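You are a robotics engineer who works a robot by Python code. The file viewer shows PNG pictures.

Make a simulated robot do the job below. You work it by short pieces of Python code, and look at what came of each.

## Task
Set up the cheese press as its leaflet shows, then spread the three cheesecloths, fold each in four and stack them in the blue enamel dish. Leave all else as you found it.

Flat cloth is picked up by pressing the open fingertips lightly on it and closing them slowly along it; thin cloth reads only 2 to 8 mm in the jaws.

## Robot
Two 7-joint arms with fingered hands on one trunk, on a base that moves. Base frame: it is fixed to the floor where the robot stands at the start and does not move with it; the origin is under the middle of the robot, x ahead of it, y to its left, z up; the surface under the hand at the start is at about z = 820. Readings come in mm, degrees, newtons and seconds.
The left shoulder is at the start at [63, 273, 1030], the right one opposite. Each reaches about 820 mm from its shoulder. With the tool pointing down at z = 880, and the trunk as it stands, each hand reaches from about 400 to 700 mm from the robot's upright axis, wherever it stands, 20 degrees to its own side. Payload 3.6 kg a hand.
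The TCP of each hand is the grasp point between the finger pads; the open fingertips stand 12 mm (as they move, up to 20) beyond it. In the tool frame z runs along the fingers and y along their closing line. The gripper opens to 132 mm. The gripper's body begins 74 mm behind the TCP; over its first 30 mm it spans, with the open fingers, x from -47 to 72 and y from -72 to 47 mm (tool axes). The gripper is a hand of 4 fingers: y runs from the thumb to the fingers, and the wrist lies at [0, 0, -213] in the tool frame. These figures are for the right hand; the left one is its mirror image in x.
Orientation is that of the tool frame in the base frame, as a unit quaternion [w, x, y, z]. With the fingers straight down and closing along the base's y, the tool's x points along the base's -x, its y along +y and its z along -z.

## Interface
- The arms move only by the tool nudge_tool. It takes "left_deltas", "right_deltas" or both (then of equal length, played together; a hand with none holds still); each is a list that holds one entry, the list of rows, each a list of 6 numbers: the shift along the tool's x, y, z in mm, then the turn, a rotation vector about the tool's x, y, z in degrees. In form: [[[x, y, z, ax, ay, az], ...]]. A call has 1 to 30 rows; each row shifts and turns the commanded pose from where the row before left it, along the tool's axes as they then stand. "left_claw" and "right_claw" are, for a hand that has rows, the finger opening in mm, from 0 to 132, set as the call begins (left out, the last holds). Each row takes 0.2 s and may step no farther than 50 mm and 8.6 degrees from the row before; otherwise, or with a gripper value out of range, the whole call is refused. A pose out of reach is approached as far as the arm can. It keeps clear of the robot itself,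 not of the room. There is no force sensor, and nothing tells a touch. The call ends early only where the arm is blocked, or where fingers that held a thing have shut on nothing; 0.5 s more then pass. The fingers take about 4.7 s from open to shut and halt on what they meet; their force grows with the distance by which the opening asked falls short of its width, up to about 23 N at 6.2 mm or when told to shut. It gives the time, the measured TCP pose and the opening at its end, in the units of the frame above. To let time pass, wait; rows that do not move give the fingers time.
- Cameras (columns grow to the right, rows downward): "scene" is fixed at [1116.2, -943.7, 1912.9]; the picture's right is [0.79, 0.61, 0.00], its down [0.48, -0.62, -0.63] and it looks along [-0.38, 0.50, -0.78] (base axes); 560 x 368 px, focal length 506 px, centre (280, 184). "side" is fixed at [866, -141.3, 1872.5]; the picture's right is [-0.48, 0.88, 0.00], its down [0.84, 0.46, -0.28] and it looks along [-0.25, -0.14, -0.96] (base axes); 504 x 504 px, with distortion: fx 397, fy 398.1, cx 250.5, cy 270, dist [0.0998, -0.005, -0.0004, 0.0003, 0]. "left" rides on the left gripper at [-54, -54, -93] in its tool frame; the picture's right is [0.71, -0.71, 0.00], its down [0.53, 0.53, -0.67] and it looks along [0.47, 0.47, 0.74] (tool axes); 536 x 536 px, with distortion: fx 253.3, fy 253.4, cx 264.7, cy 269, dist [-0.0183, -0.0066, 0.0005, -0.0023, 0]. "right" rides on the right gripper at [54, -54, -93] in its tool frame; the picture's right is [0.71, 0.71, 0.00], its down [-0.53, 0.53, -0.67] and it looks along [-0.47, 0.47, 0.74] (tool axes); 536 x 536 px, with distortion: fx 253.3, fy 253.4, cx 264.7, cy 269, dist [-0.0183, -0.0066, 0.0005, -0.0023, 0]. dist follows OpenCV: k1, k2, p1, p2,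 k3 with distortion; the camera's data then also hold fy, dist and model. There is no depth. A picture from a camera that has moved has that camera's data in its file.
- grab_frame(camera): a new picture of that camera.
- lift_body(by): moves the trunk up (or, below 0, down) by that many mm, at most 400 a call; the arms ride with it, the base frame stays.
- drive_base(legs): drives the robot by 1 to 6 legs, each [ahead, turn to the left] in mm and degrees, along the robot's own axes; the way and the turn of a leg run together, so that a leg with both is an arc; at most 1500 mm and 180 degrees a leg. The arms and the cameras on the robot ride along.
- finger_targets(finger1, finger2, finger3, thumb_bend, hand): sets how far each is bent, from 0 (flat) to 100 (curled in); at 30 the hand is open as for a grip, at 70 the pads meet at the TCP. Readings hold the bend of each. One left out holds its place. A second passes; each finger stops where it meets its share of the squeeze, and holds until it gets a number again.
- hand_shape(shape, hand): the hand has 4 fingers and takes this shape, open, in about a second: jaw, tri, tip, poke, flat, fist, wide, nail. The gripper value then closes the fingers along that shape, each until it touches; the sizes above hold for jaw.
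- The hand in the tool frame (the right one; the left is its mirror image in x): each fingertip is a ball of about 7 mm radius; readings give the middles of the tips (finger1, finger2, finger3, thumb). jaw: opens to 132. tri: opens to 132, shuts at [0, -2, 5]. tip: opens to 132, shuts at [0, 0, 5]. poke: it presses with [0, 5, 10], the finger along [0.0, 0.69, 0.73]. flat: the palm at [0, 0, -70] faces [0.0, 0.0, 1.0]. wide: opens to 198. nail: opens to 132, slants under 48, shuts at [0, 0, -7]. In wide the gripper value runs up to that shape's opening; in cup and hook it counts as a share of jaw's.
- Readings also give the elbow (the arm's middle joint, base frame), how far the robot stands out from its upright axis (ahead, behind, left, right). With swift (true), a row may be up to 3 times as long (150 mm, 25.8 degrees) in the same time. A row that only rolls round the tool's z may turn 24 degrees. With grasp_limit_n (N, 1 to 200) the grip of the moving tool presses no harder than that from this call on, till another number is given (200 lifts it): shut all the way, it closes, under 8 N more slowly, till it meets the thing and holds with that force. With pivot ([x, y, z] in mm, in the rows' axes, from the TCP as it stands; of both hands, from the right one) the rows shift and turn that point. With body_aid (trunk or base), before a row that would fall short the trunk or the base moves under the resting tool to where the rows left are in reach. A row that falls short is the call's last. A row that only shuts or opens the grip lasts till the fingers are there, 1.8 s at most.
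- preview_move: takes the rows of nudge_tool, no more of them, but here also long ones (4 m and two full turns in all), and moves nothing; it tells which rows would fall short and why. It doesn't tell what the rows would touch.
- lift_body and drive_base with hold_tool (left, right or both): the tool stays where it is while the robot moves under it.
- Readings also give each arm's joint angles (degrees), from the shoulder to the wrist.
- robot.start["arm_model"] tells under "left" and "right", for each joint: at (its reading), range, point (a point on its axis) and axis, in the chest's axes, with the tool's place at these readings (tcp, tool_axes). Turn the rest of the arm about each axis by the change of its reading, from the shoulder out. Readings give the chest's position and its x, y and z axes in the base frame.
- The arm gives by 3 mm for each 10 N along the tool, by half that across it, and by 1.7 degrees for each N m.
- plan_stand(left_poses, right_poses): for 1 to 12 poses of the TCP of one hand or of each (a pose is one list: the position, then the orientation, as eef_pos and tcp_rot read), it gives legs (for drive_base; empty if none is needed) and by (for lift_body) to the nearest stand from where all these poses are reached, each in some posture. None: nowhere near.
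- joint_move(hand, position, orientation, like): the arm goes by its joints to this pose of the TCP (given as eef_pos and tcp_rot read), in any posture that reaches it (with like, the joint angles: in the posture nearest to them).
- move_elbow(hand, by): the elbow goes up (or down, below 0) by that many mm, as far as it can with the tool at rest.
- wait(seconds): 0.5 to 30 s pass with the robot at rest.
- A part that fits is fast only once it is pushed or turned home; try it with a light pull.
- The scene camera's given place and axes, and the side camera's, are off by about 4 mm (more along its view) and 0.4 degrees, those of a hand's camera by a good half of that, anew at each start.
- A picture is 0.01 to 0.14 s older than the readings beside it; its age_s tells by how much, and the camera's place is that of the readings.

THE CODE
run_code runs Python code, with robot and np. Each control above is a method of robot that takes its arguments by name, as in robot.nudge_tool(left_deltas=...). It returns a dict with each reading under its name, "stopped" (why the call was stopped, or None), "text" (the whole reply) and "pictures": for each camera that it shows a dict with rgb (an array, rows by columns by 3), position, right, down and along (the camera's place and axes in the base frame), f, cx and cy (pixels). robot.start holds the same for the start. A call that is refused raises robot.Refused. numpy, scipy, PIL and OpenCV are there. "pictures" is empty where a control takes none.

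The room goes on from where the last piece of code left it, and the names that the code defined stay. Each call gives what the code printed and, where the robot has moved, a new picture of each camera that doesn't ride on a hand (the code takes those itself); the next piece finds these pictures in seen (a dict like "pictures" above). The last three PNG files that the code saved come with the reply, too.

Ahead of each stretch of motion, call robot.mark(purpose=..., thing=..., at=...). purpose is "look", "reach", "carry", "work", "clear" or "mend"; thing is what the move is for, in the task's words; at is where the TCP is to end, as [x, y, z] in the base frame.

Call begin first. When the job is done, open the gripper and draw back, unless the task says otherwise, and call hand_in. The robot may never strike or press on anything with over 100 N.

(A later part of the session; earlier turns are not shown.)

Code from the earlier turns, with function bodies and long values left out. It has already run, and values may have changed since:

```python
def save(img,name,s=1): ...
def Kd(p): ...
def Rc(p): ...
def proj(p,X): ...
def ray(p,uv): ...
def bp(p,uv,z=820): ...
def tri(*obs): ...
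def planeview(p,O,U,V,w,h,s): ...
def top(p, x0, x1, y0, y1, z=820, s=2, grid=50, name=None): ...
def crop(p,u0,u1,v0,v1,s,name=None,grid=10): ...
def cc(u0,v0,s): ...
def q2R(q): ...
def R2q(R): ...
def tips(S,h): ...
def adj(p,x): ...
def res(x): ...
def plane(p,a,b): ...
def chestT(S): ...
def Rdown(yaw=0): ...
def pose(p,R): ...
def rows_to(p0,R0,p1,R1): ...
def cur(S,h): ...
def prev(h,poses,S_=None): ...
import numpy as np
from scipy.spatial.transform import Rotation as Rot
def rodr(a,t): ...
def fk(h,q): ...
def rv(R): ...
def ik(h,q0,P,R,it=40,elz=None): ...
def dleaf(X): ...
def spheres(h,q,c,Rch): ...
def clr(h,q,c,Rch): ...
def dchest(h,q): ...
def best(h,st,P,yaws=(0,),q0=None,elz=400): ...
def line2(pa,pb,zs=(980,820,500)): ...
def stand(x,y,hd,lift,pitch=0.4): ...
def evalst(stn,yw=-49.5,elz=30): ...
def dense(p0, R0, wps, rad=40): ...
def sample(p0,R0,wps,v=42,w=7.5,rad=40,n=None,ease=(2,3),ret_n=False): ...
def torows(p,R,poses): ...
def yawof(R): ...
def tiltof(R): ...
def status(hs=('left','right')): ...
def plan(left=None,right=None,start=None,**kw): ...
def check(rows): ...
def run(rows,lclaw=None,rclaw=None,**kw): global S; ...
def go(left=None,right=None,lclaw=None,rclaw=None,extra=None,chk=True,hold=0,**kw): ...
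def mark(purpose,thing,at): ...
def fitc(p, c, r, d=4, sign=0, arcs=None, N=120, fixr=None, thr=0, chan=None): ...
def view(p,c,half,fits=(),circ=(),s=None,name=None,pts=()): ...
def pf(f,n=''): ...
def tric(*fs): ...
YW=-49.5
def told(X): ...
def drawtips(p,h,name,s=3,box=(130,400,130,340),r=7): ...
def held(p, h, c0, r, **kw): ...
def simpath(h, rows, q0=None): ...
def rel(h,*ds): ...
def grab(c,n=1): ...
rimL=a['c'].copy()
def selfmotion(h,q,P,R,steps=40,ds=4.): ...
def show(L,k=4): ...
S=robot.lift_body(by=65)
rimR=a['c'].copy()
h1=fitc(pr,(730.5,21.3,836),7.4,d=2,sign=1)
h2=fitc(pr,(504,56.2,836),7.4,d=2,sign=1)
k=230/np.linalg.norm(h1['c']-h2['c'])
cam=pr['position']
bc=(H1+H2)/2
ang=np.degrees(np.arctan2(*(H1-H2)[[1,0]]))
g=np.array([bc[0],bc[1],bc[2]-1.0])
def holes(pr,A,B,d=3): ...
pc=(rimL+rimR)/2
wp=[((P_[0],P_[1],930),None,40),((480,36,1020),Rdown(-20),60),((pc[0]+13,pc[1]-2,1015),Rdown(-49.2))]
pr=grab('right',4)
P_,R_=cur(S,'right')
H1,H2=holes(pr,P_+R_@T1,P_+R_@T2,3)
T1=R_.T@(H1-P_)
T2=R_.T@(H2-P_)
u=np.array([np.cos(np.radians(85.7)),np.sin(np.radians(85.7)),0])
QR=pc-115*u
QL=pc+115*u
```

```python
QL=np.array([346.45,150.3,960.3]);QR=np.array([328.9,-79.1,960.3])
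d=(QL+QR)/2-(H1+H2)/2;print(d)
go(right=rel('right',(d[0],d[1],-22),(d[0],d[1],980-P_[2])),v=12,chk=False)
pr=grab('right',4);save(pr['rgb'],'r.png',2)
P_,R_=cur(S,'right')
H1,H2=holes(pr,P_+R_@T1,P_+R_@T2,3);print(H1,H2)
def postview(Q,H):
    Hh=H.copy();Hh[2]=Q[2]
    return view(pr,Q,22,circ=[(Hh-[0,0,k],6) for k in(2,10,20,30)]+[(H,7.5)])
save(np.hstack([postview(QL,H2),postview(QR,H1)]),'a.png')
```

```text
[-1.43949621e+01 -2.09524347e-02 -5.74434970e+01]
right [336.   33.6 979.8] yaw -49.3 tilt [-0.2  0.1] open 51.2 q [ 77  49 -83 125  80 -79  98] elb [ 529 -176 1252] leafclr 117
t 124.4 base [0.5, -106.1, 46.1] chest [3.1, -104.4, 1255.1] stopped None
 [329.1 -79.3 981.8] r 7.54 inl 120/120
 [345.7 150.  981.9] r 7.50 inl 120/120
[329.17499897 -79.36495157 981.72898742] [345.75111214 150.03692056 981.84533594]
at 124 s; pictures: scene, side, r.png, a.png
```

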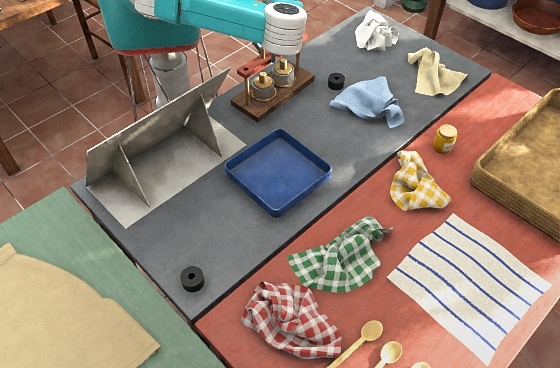

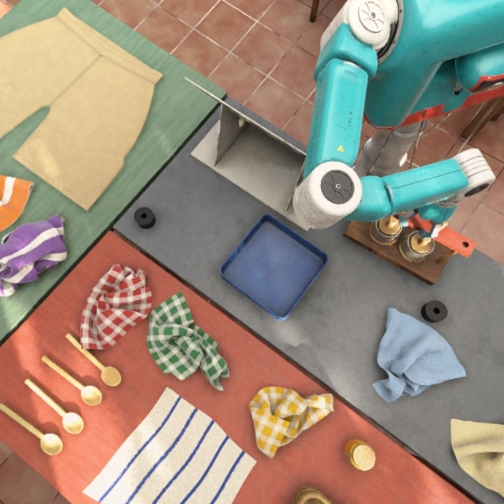

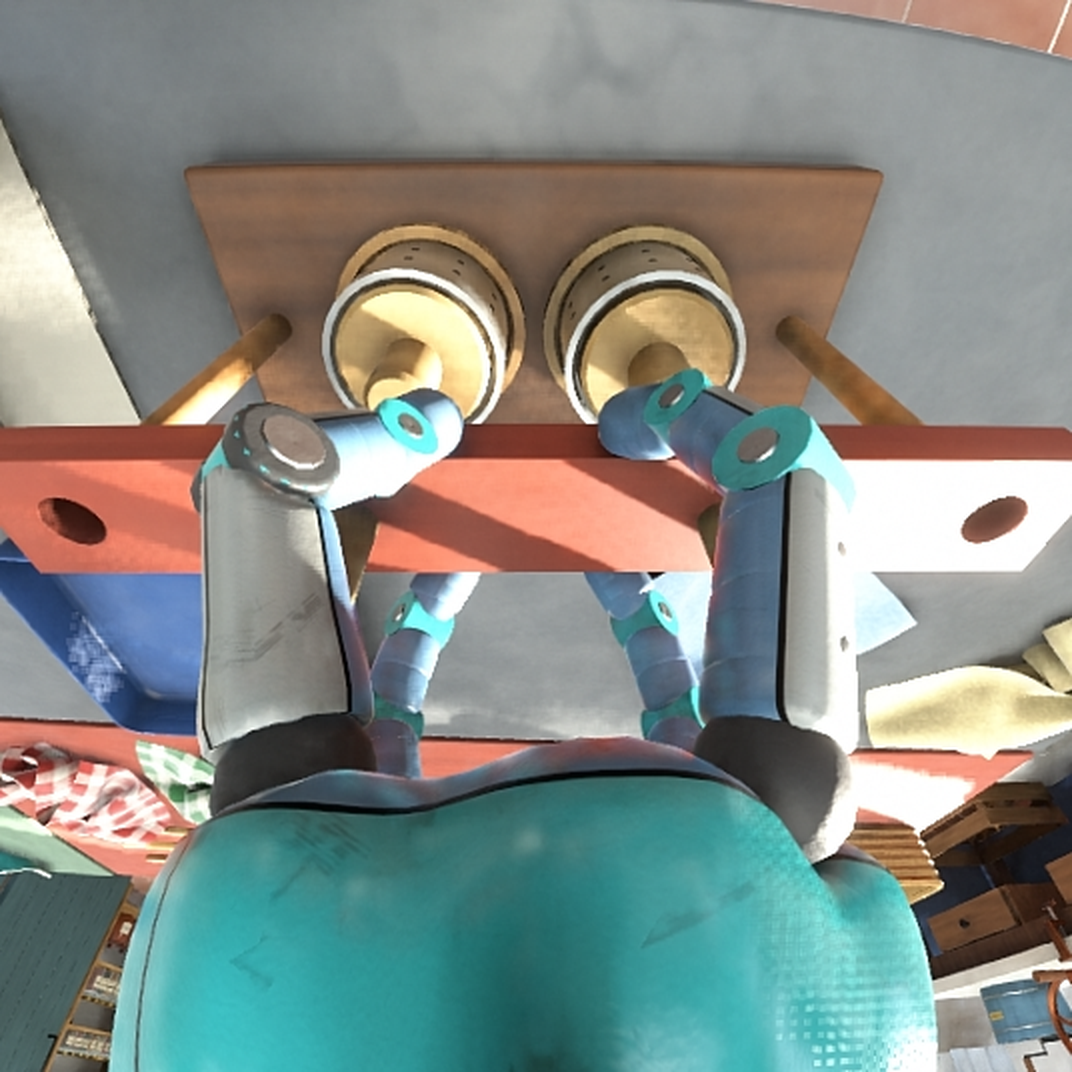

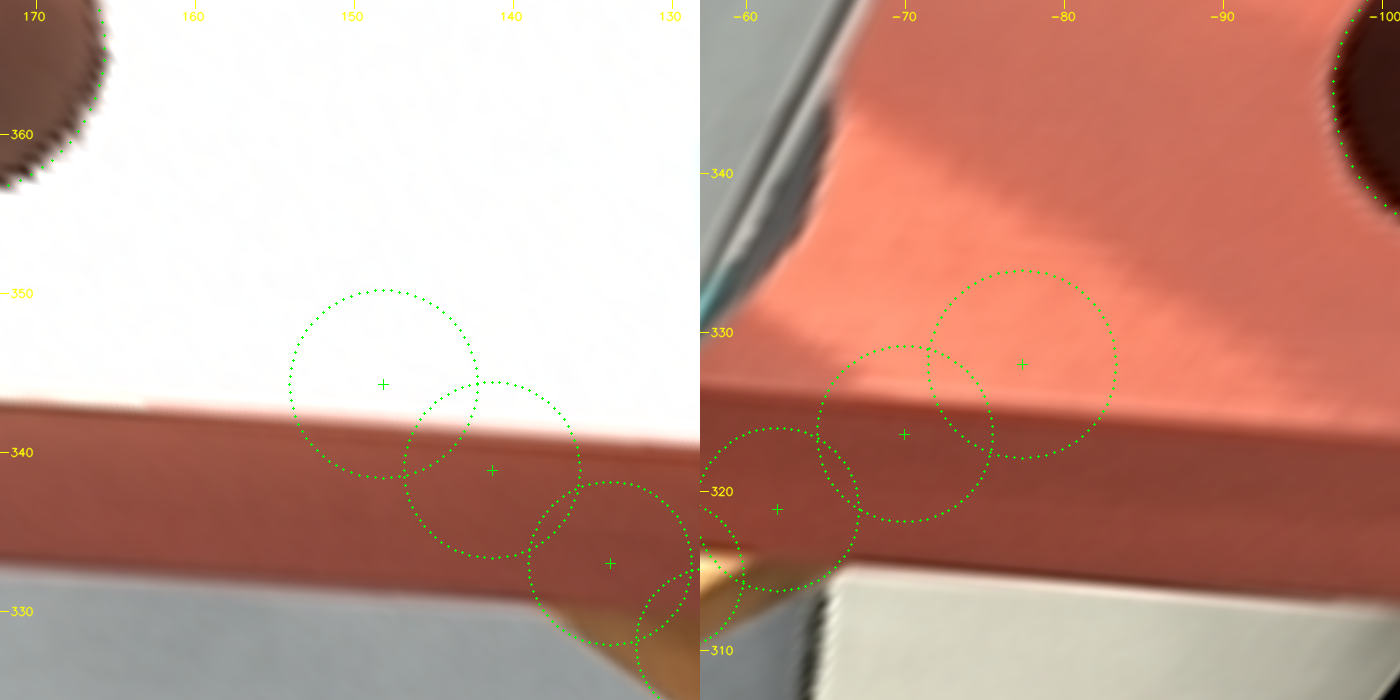

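```python
Rn=Rot.from_euler('z',-0.15,degrees=True).as_matrix()@R_
go(right=[(P_+[0.2,0.2,-5],Rn,2),(P_+[0.2,0.2,938-P_[2]],None)],v=5,chk=False)
pr=grab('right',4);save(pr['rgb'],'r.png',2)
P_,R_=cur(S,'right');print(P_+R_@T1,P_+R_@T2)
save(np.hstack([view(pr,P_+R_@T2,30,circ=[(P_+R_@T2,7.5)]),view(pr,P_+R_@T1,30,circ=[(P_+R_@T1,7.5)])]),'a.png')
```

```text
right [336.3  34.  938.5] yaw -49.3 tilt [-0.1  0. ] open 51.2 q [ 72  46 -86 122  74 -77  97] elb [ 525 -174 1225] leafclr 101
t 127.1 base [0.5, -106.1, 46.1] chest [3.1, -104.4, 1255.1] stopped None
[329.22224317 -78.96093811 940.56544743] [346.31768096 150.40284298 940.52154658]
at 127 s; pictures: scene, side, r.png, a.png
```

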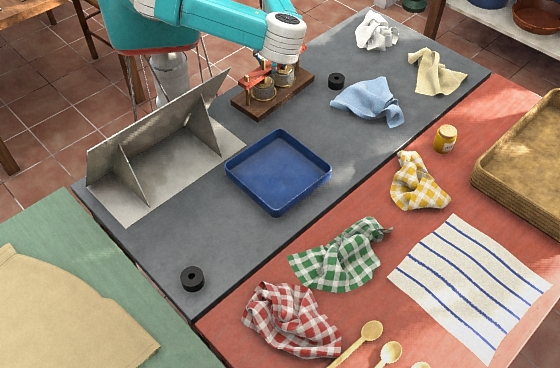

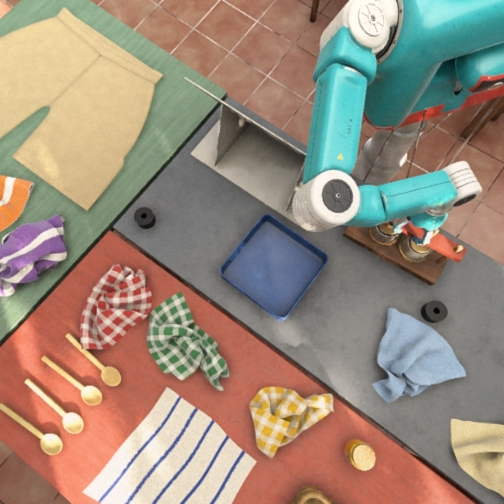

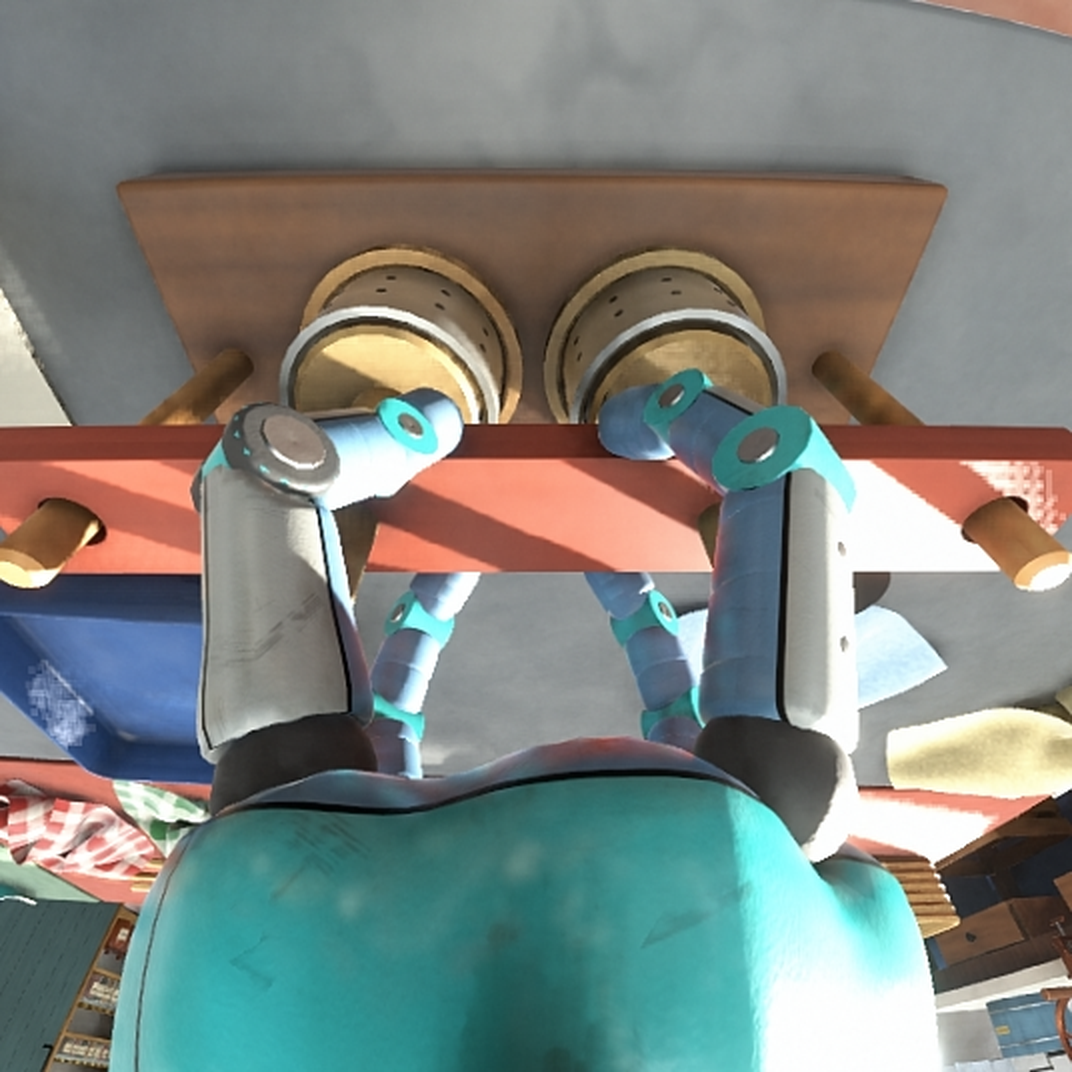

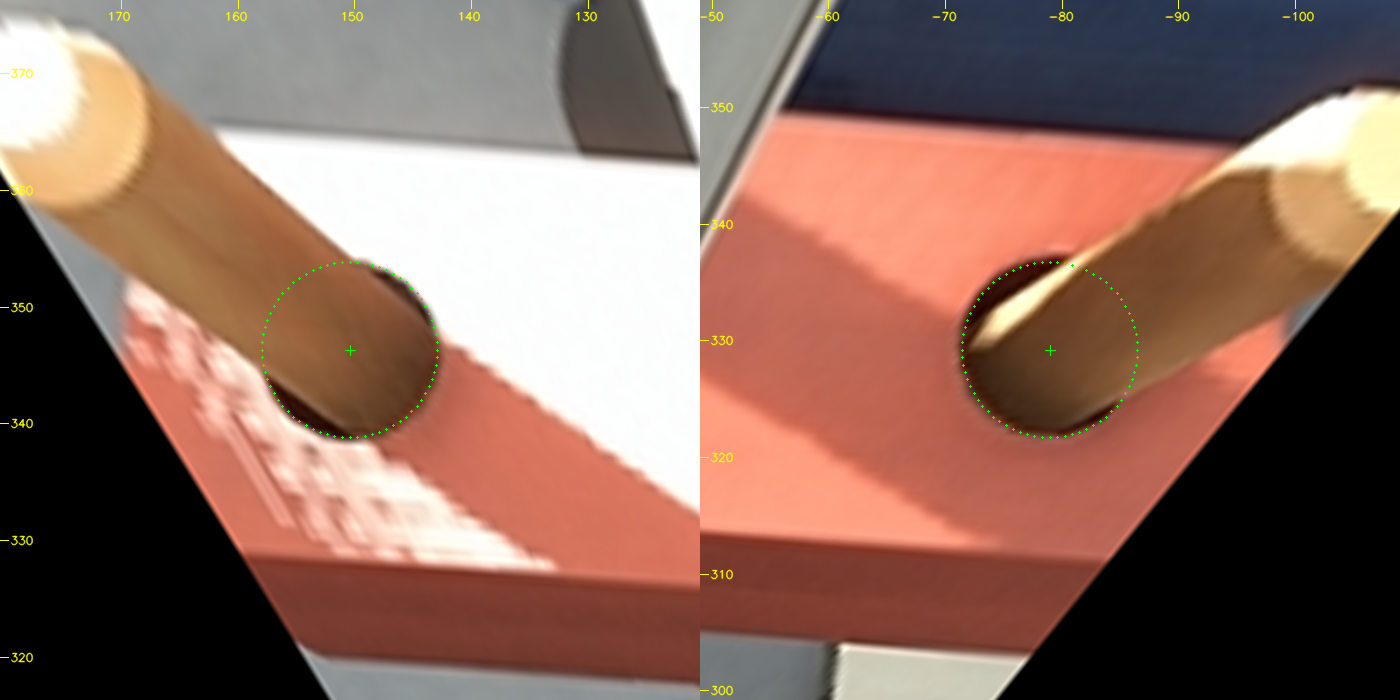

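```python
go(right=rel('right',(0,0,-2)),n=1,chk=False)
mark('clear','pressing bar',(P_[0],P_[1],1010))
go(right=rel('right',(0,0,0)),n=1,hold=1,rclaw=78,chk=False)
pr=grab('right',4);P_,R_=cur(S,'right')
save(np.hstack([view(pr,P_+R_@T2,30,circ=[(P_+R_@T2,7.5)]),view(pr,P_+R_@T1,30,circ=[(P_+R_@T1,7.5)])]),'b.png')
wA=np.array([473,191,851.])
wp=[((P_[0],P_[1],1025),None,20),((wA[0],wA[1],1010),Rdown(30),35),((wA[0],wA[1],915),Rdown(40))]
mark('reach','weight',(wA[0],wA[1],843))
go(right=wp)
pr=grab('right',4);save(pr['rgb'],'r.png',2)
f=fitc(pr,wA,7.5,d=5,sign=1);pf(f)
view(pr,wA,55,[f],circ=[(f['c'],27)],name='a.png');
```

```text
right [336.1  34.2 937.8] yaw -49.3 tilt [-0.2  0.2] open 51.2 q [ 72  46 -86 122  74 -77  97] elb [ 525 -174 1224] leafclr 100
t 127.8 base [0.5, -106.1, 46.1] chest [2.9, -104.5, 1255.1] stopped None
right [336.6  33.4 936.2] yaw -49.3 tilt [-0.1  0. ] open 77.3 q [ 72  46 -86 122  73 -77  97] elb [ 525 -175 1223] leafclr 100
t 129.1 base [0.5, -106.1, 46.1] chest [3.0, -104.4, 1255.1] stopped None
right [473.6 190.4 915.4] yaw 39.7 tilt [-0.1 -0.1] open 77.4 q [ 76  29 -83  65  86 -75 -32] elb [ 479  -88 1209] leafclr 92
t 133.2 base [0.5, -106.1, 46.1] chest [3.3, -104.2, 1251.5] stopped None
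 [472.4 189.  851. ] r 8.78 inl 91/120
at 133 s; pictures: scene, side, b.png, r.png, a.png
```

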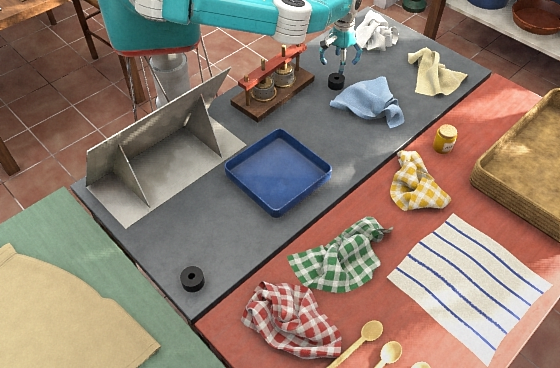

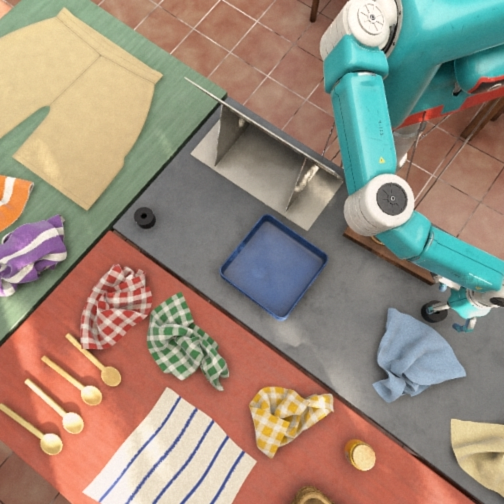

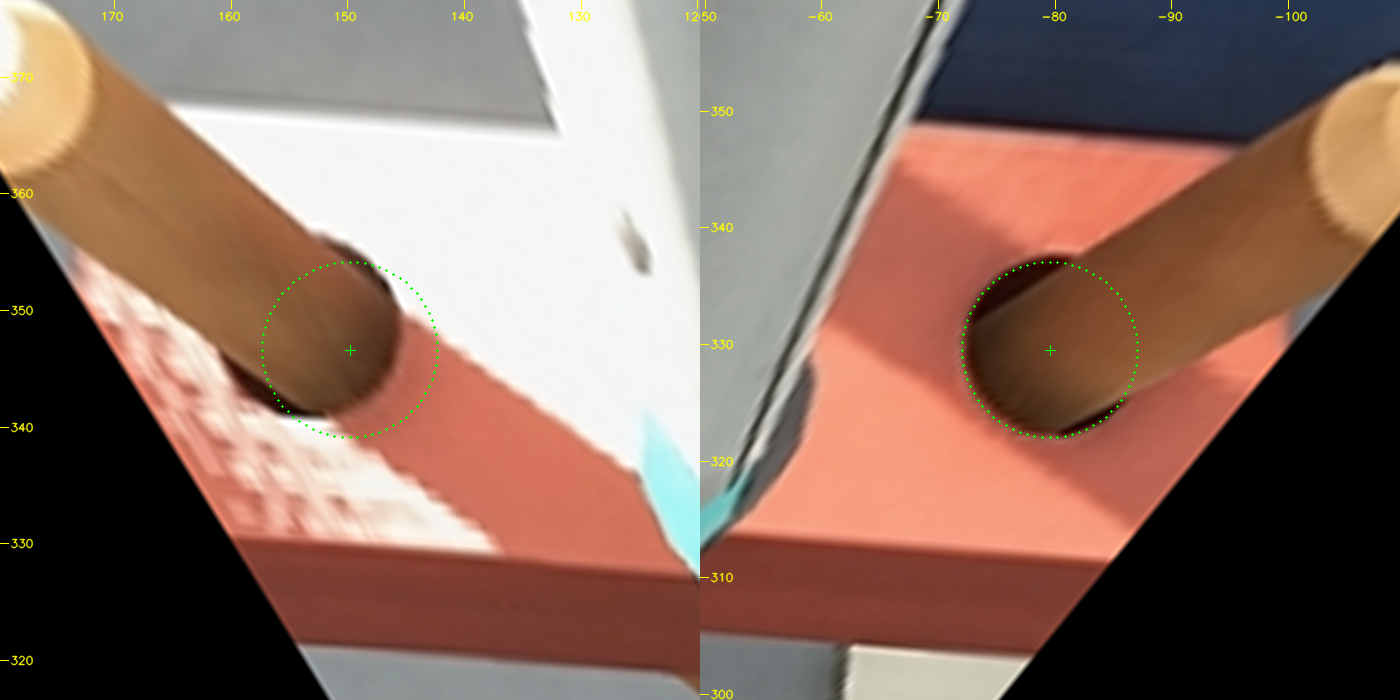

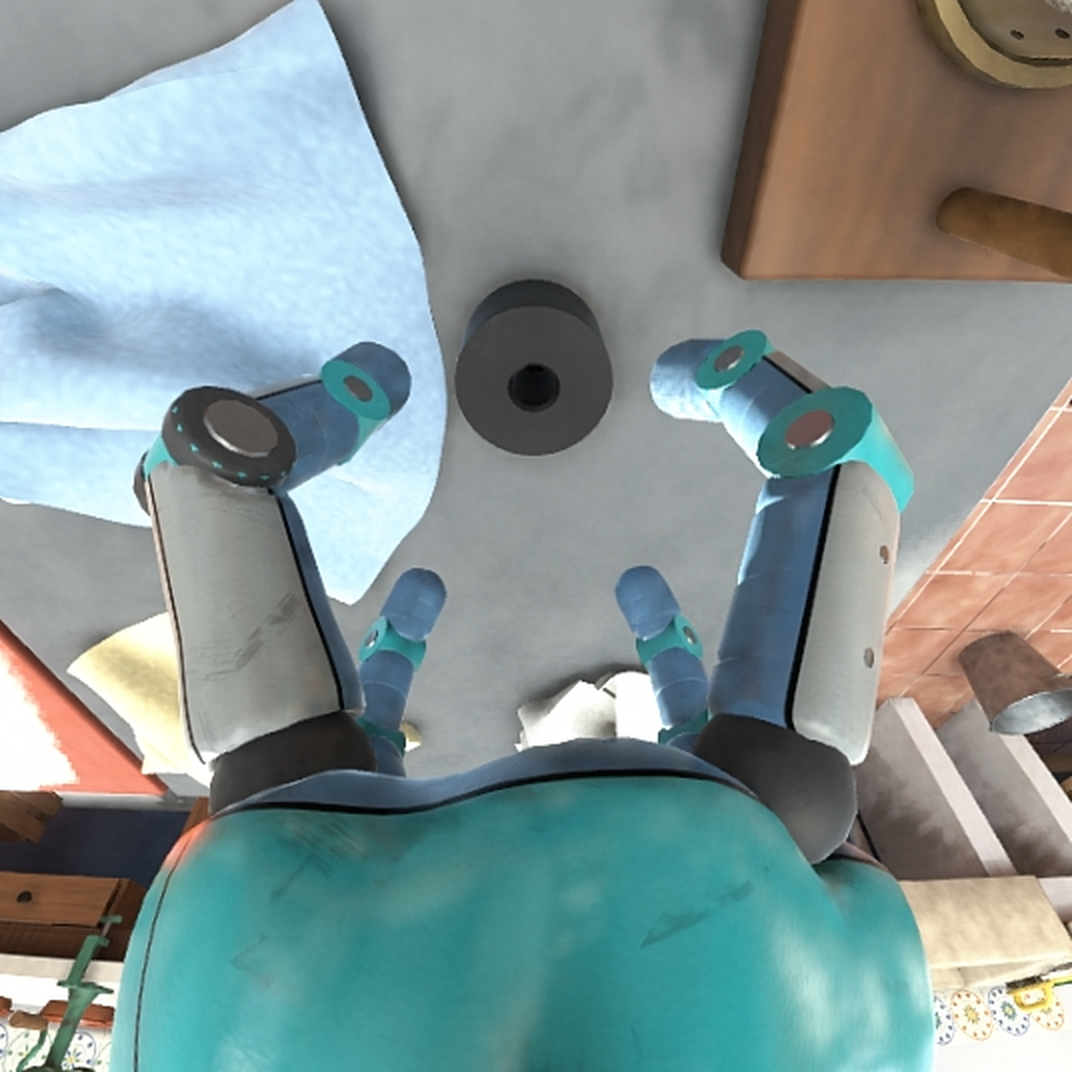

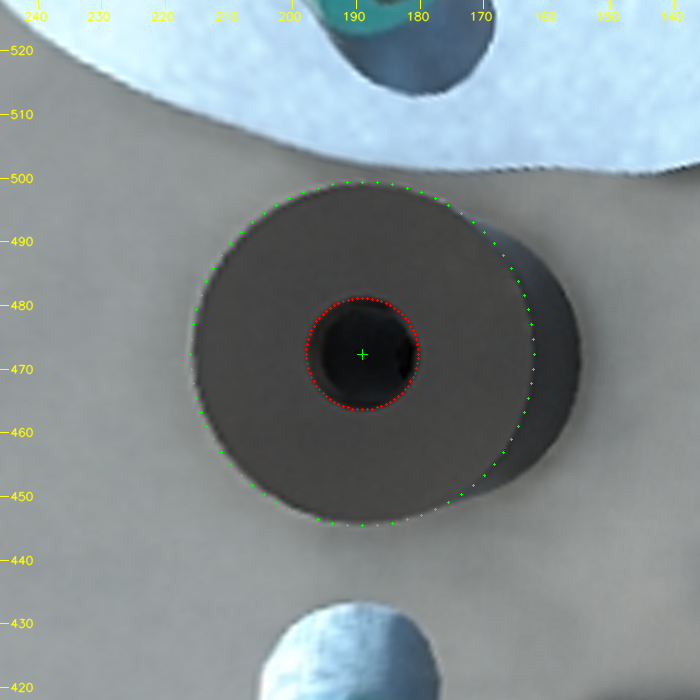

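```python
g=np.array([472.4,188.8,844.0])-Rdown(40)@np.array([0,1.5,0])
go(right=[((g[0],g[1],875),Rdown(40),10),(g,None)],v=25)
go(right=rel('right',(0,0,0)),n=1,hold=2,rclaw=0,extra=dict(grasp_limit_n=20),chk=False)
pr=grab('right',4);P_,R_=cur(S,'right')
RW=26.8
f=fitc(pr,(472.4,189,850.5),RW,d=4,sign=1,arcs=[(0,180)]);pf(f)
hh=fitc(pr,f['c'],8.8,d=2,sign=1);pf(hh)
i1=view(pr,f['c'],45,[f,hh])
T=R_.T@(f['c']-P_);print(T)
assert 44<S['right_opening']<58 and np.abs(T[:2]).max()<6
pc=np.array([337.8,35.5,975.]);pegL=pc+45*u;pegR=pc-45*u
dX=Rdown(YW)@T;t=pegL[:2]-dX[:2]
mark('carry','weight',(t[0],t[1],964))
go(right=[((P_[0],P_[1],1000),Rdown(25),40),((t[0]+12,t[1],1035),Rdown(YW))],v=36)
pr=grab('right',4);save(pr['rgb'],'r.png',2);P_,R_=cur(S,'right');X=P_+R_@T
save(np.hstack([i1,view(pr,X,45,circ=[(X,RW),(X,8.8),(X-[0,0,30],RW)])]),'a.png')
save(np.hstack([view(pr,pegL,20),view(pr,pegR,20)]),'b.png')
```

```text
right [473.3 188.2 844.3] yaw 39.7 tilt [0.4 0. ] open 77.4 q [ 70  23 -84  56  82 -69 -36] elb [ 460  -81 1166] leafclr 68
t 134.7 base [0.5, -106.1, 46.1] chest [3.4, -104.1, 1251.5] stopped None
right [474.  188.7 843.6] yaw 39.7 tilt [ 0.3 -0. ] open 48.2 q [ 70  23 -84  56  83 -69 -36] elb [ 459  -81 1166] leafclr 68
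t 136.9 base [0.5, -106.1, 46.1] chest [3.5, -104.0, 1251.5] stopped None
 [472.1 188.2 850.5] r 26.56 inl 58/61
 [472.  188.6 850.5] r 8.57 inl 101/120
[ 1.7649308   0.80478863 -6.90811244]
right [ 353.2   77.3 1034.6] yaw -49.2 tilt [-0.   0.3] open 48.2 q [ 84  47 -78 116  90 -83  91] elb [ 522 -156 1283] leafclr 134
t 141.5 base [0.5, -106.1, 46.1] chest [3.3, -104.0, 1250.6] stopped None
at 142 s; pictures: scene, side, r.png, a.png, b.png
```

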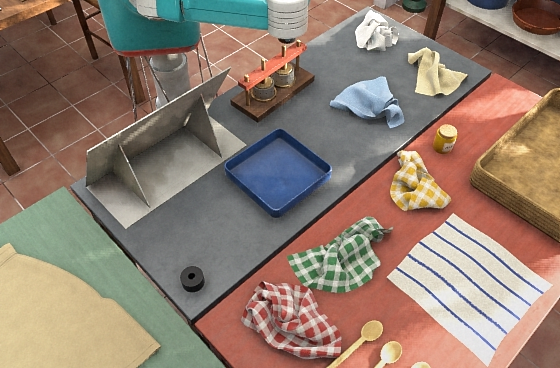

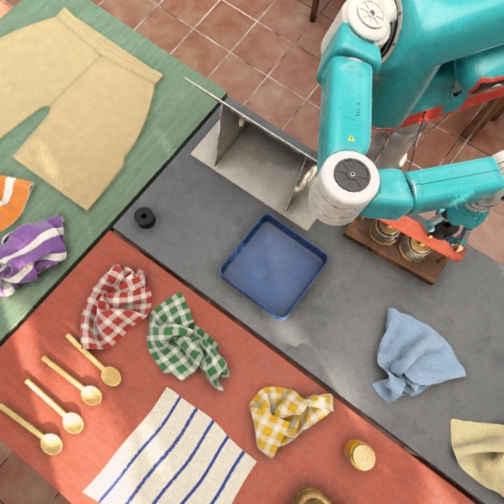

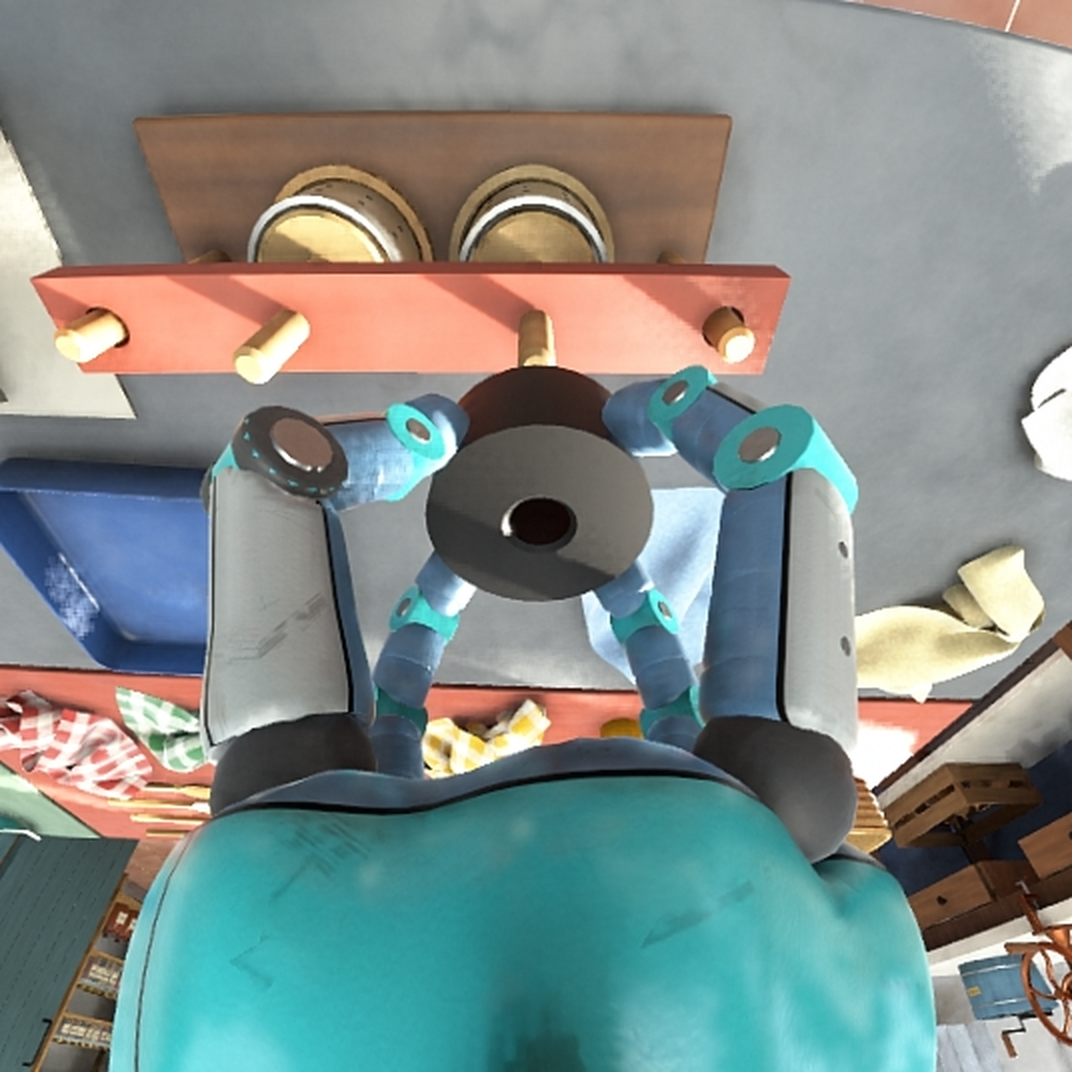

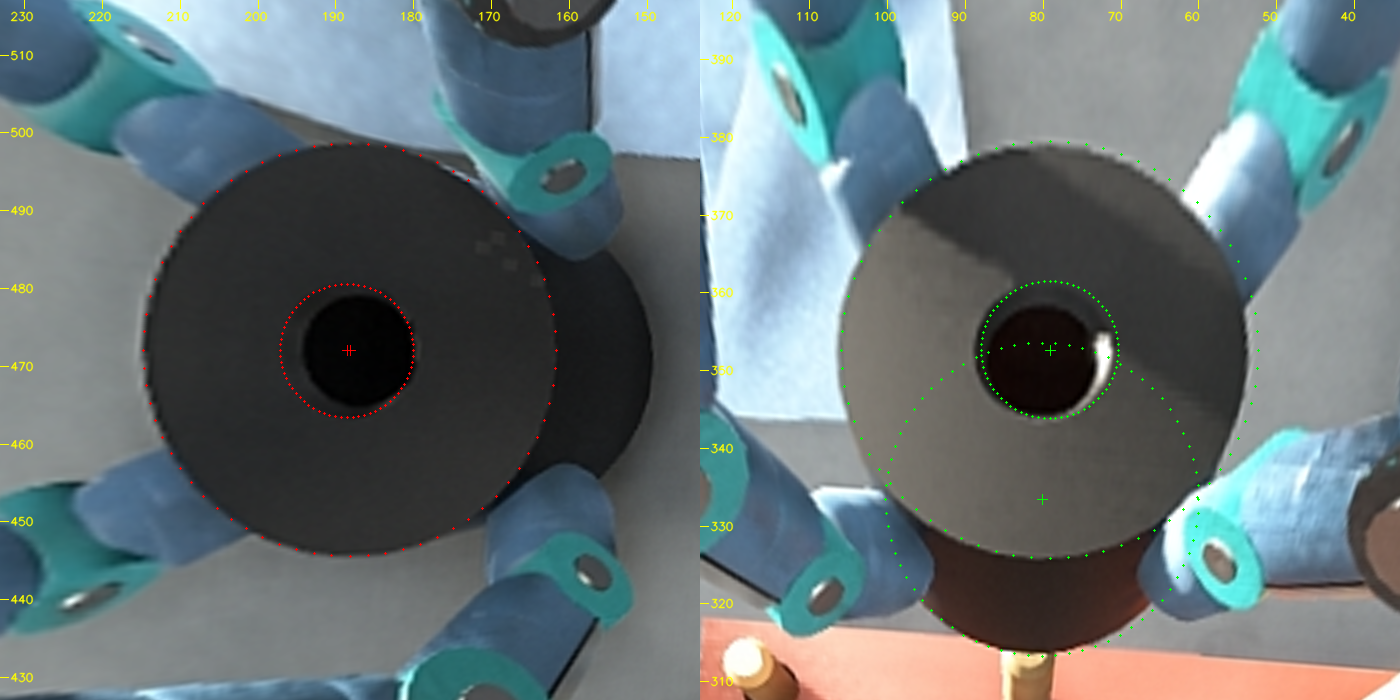

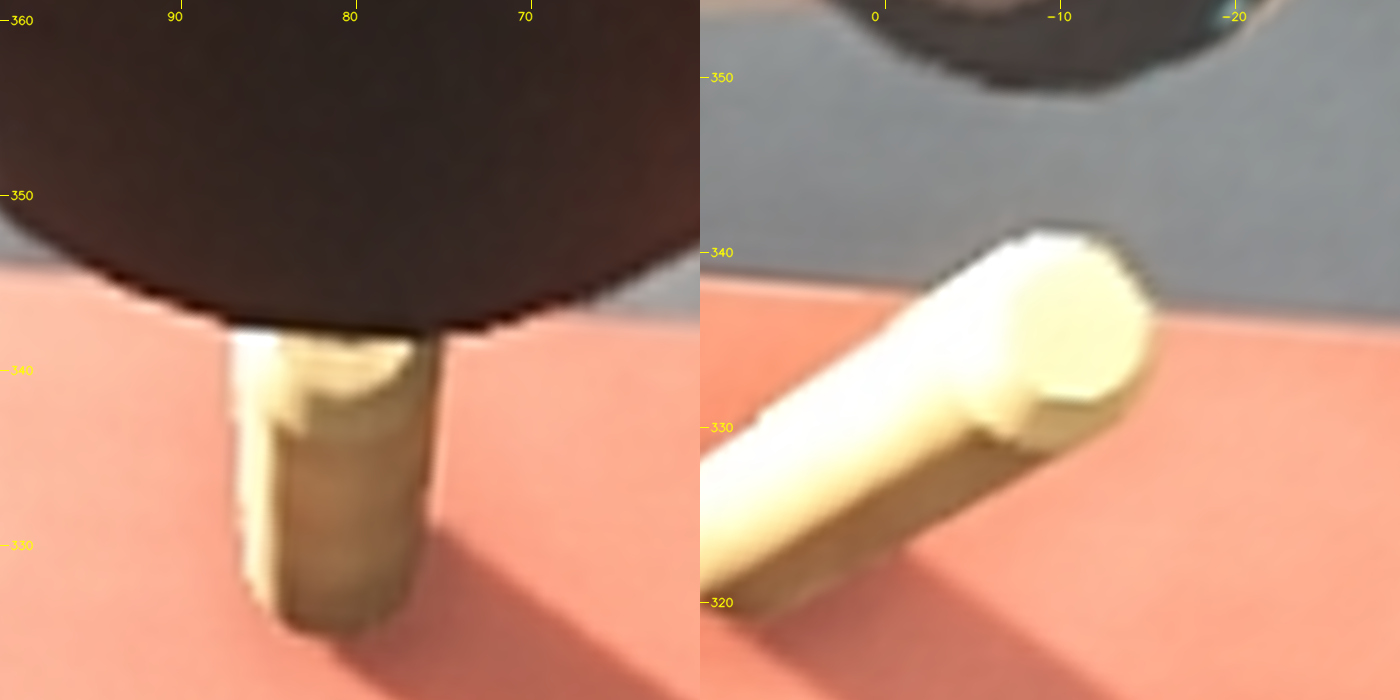

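```python
RW=26.56
f,X,T=held(pr,'right',X,RW,d=2,sign=0);pf(f);print(X,T)
pegL=np.array([341.3,80.5,977.5]);pegR=np.array([334.8,-9.8,977])
d=pegL-X
go(right=rel('right',(d[0],d[1],-14),(d[0],d[1],pegL[2]+35-X[2])),v=10,chk=False)
pr=grab('right',4);save(pr['rgb'],'r.png',2);P_,R_=cur(S,'right')
f,X,T=held(pr,'right',P_+R_@T,RW,d=2,sign=0);pf(f);print(X,T)
base=np.array([X[0],X[1],940.])
save(np.hstack([view(pr,base,22,circ=[(base+[0,0,k],6) for k in(0,10,20)]),view(pr,pegR,20,circ=[(pegR,4)])]),'a.png')
```

```text
[ 352.3   80.1 1041.5] r 26.50 inl 113/120
[ 352.50804455   80.08997695 1041.32905329] [ 2.58715252  1.31889005 -6.7164055 ]
right [ 342.8   78.1 1005.8] yaw -49.0 tilt [-0.   0.3] open 48.2 q [ 81  45 -80 116  86 -81  93] elb [ 519 -148 1265] leafclr 123
t 143.2 base [0.5, -106.1, 46.1] chest [3.3, -104.0, 1250.6] stopped None
 [ 342.4   80.4 1012.5] r 26.58 inl 112/120
[ 342.35276642   80.43396908 1012.58537912] [ 2.0790952   1.21165473 -6.77481035]
at 143 s; pictures: scene, side, r.png, a.png
```

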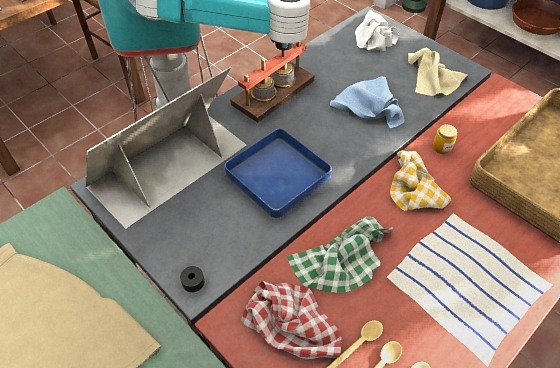

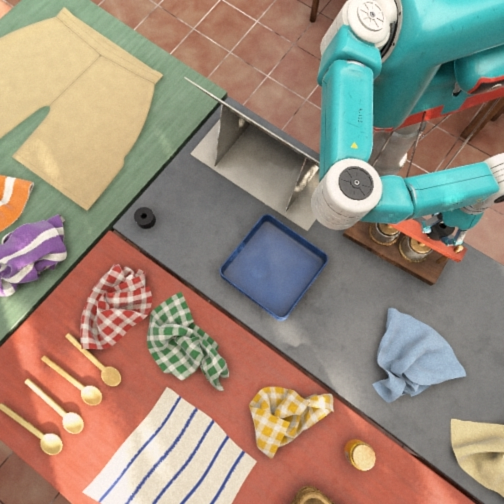

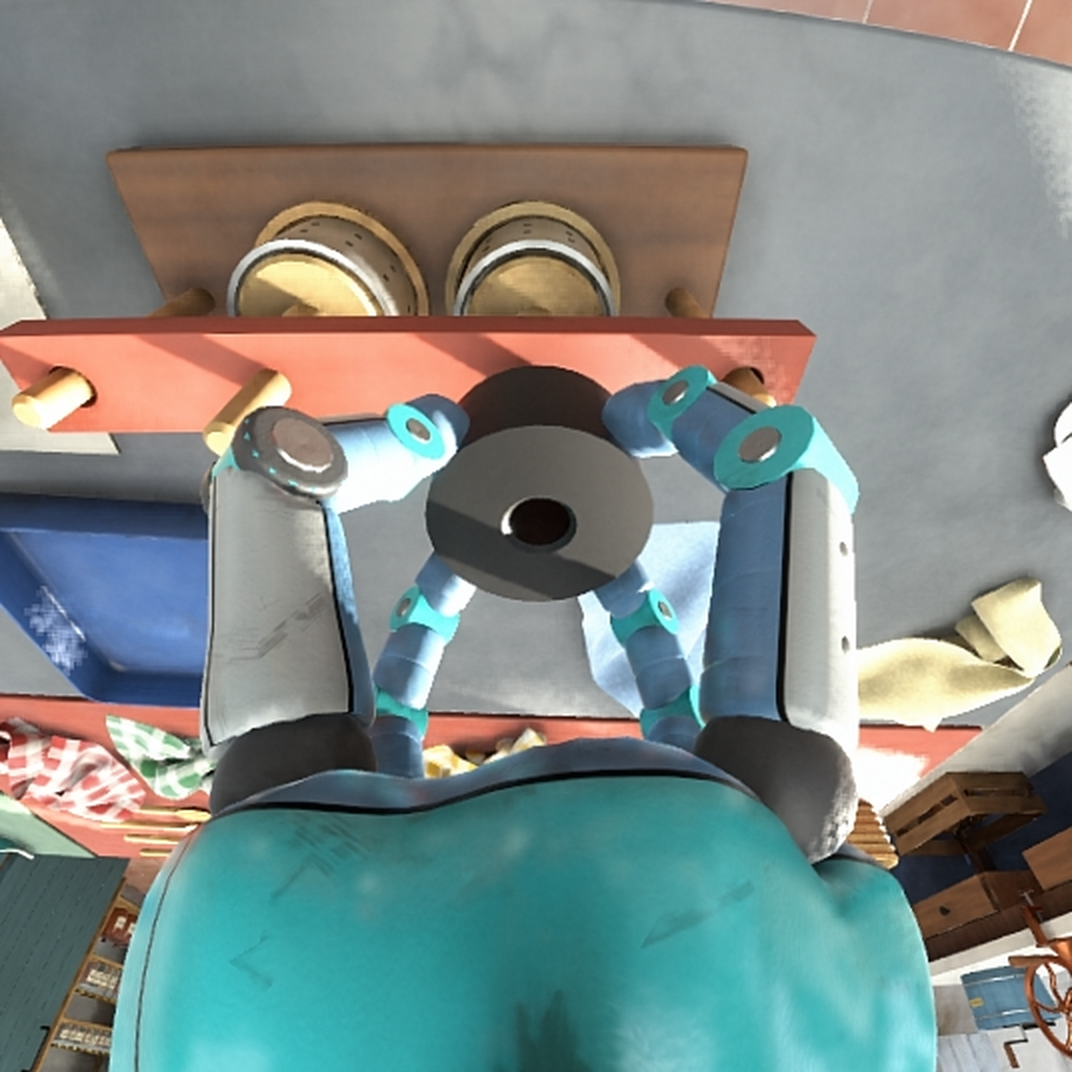

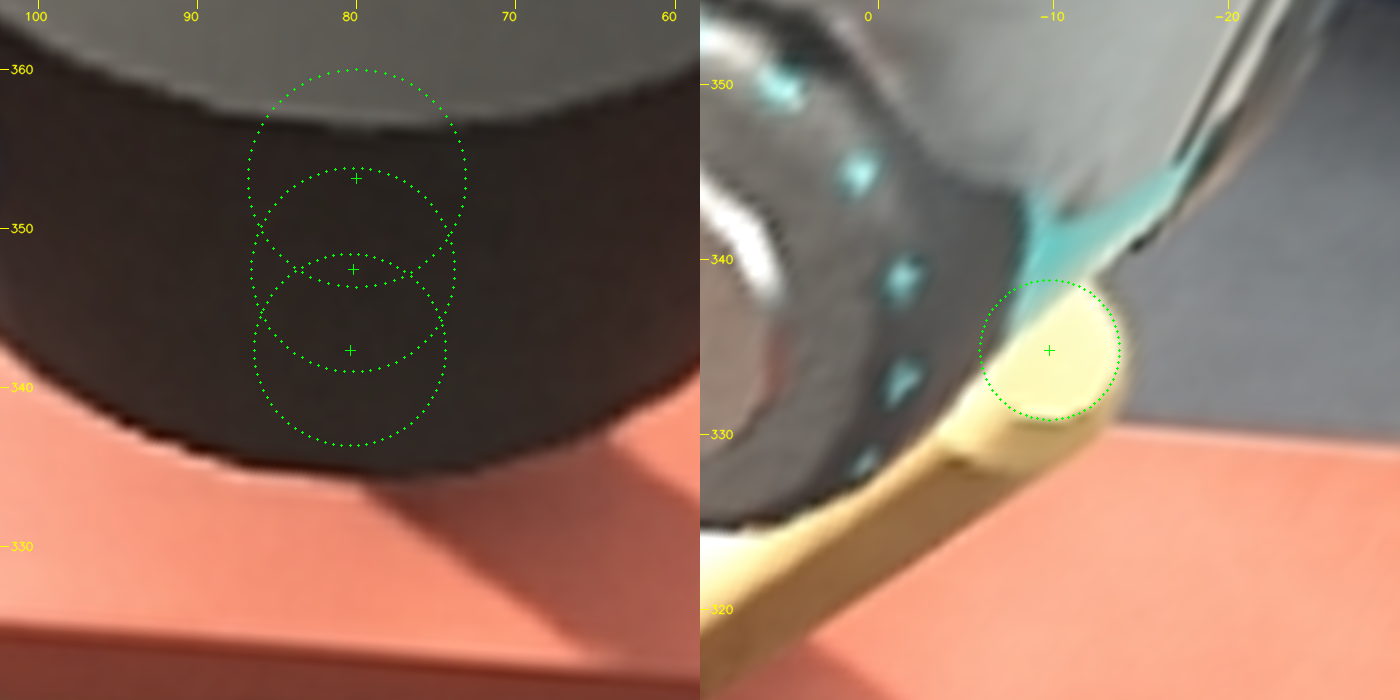

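```python
d=pegL-X
go(right=rel('right',(d[0],d[1],-4),(d[0],d[1],970-X[2])),v=6,chk=False)
pr=grab('right',4);save(pr['rgb'],'r.png',2);P_,R_=cur(S,'right')
f,X,T=held(pr,'right',P_+R_@T,RW,d=3,sign=0);pf(f);print(X,T)
```

```text
right [341.2  78.3 964.7] yaw -49.0 tilt [-0.   0.3] open 48.2 q [ 78  42 -84 114  80 -78  94] elb [ 516 -145 1243] leafclr 111
t 145.7 base [0.5, -106.1, 46.1] chest [3.3, -104.1, 1254.0] stopped None
 [340.7  80.8 971.5] r 26.55 inl 112/120
[340.74015675  80.79880591 971.45092232] [ 2.21170252  1.31011314 -6.7396153 ]
at 146 s; pictures: scene, side, r.png
```

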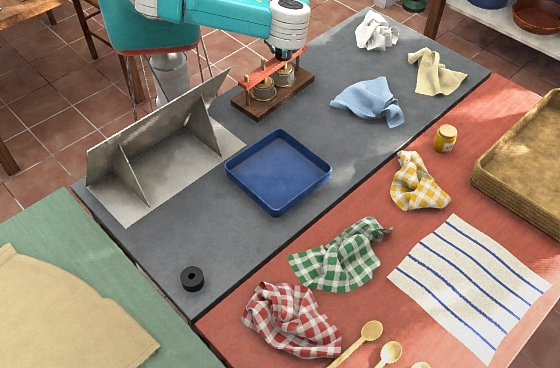

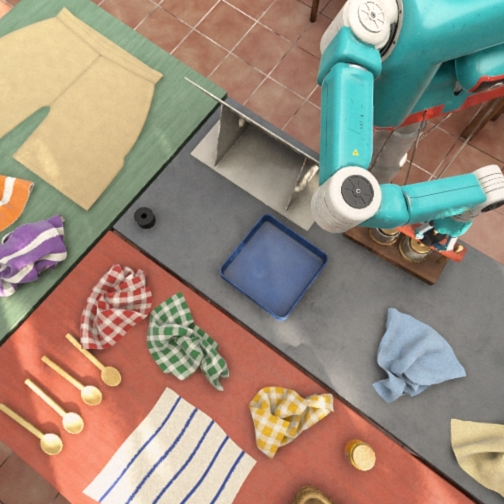

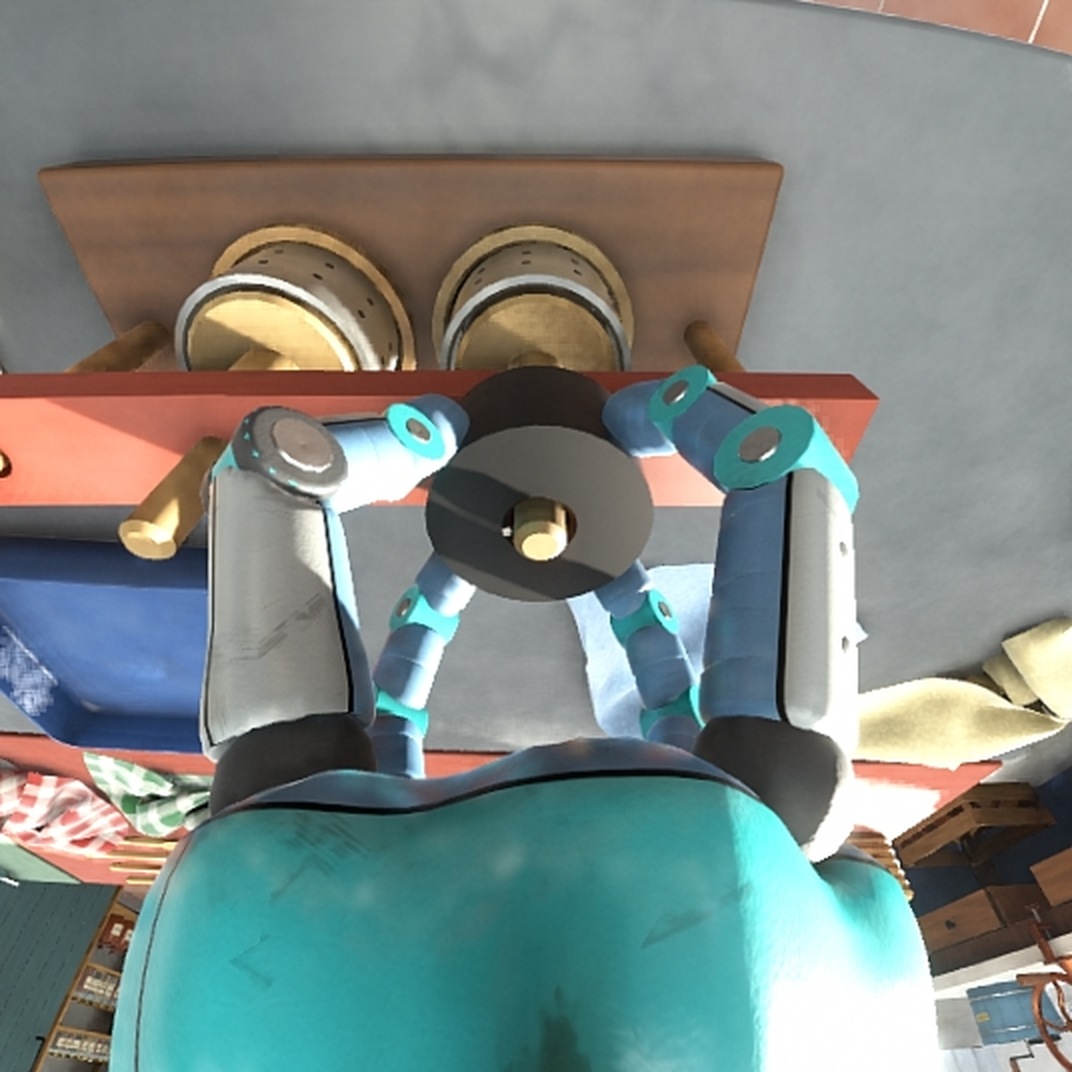

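```python
mark('clear','weight',(P_[0],P_[1],1020))
go(right=rel('right',(0,0,0)),n=1,hold=1,rclaw=78,chk=False)
pr=grab('right',4);save(pr['rgb'],'b.png',1.5)
wB=np.array([611,-622,851.])
wp=[((P_[0],P_[1],1025),None,20),((565,-20,1025),Rdown(YW),110),((590,-480,990),Rdown(YW),80),((wB[0],wB[1],925),Rdown(YW))]
rows=plan(right=wp+[((wB[0],wB[1],844),None)]);print(simpath('right',rows['right']),check(rows))
mark('reach','weight',(wB[0],wB[1],844))
go(right=wp)
pr=grab('right',4);save(pr['rgb'],'r.png',2)
f,X,T=held(pr,'right',wB,RW,d=6,sign=0);pf(f);print(X)
view(pr,wB,55,[f],name='a.png');
print(check(plan(right=[((X[0],X[1],844),None)],v=25)))
```

```text
right [341.9  77.3 963.3] yaw -49.0 tilt [-0.   0.3] open 77.1 q [ 77  42 -84 115  80 -78  94] elb [ 517 -145 1242] leafclr 110
t 147.3 base [0.5, -106.1, 46.1] chest [3.1, -104.3, 1254.0] stopped None
([(115, 0), (127, 0), (134, 0), (134, 0), (135, 0), (135, 0), (136, 0), (138, 0), (138, 0), (116, 0), (98, 0), (91, 0), (96, 0), (102, 0), (109, 0), (115, 0), (122, 0), (129, 0), (137, 0), (146, 0), (157, 0), (164, 0), (157, 12), (133, 0), (119, 0), (108, 0)], array([-27.,  93., -42.,  58., 146., -42., -63.])) (True, 'every row is in reach')
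right [ 608.7 -622.   926.1] yaw -49.5 tilt [-0.1  0. ] open 77.1 q [-44  65  41  68  78 -82 -44] elb [ 326 -576 1185] leafclr 25
t 154.2 base [0.5, -106.1, 46.1] chest [3.0, -105.0, 1253.5] stopped None
 [ 606.3 -625.3  851. ] r 26.32 inl 27/120
[ 607.0006317  -625.35519814  849.44929   ]
(True, 'every row is in reach')
at 154 s; pictures: scene, side, b.png, r.png, a.png
```

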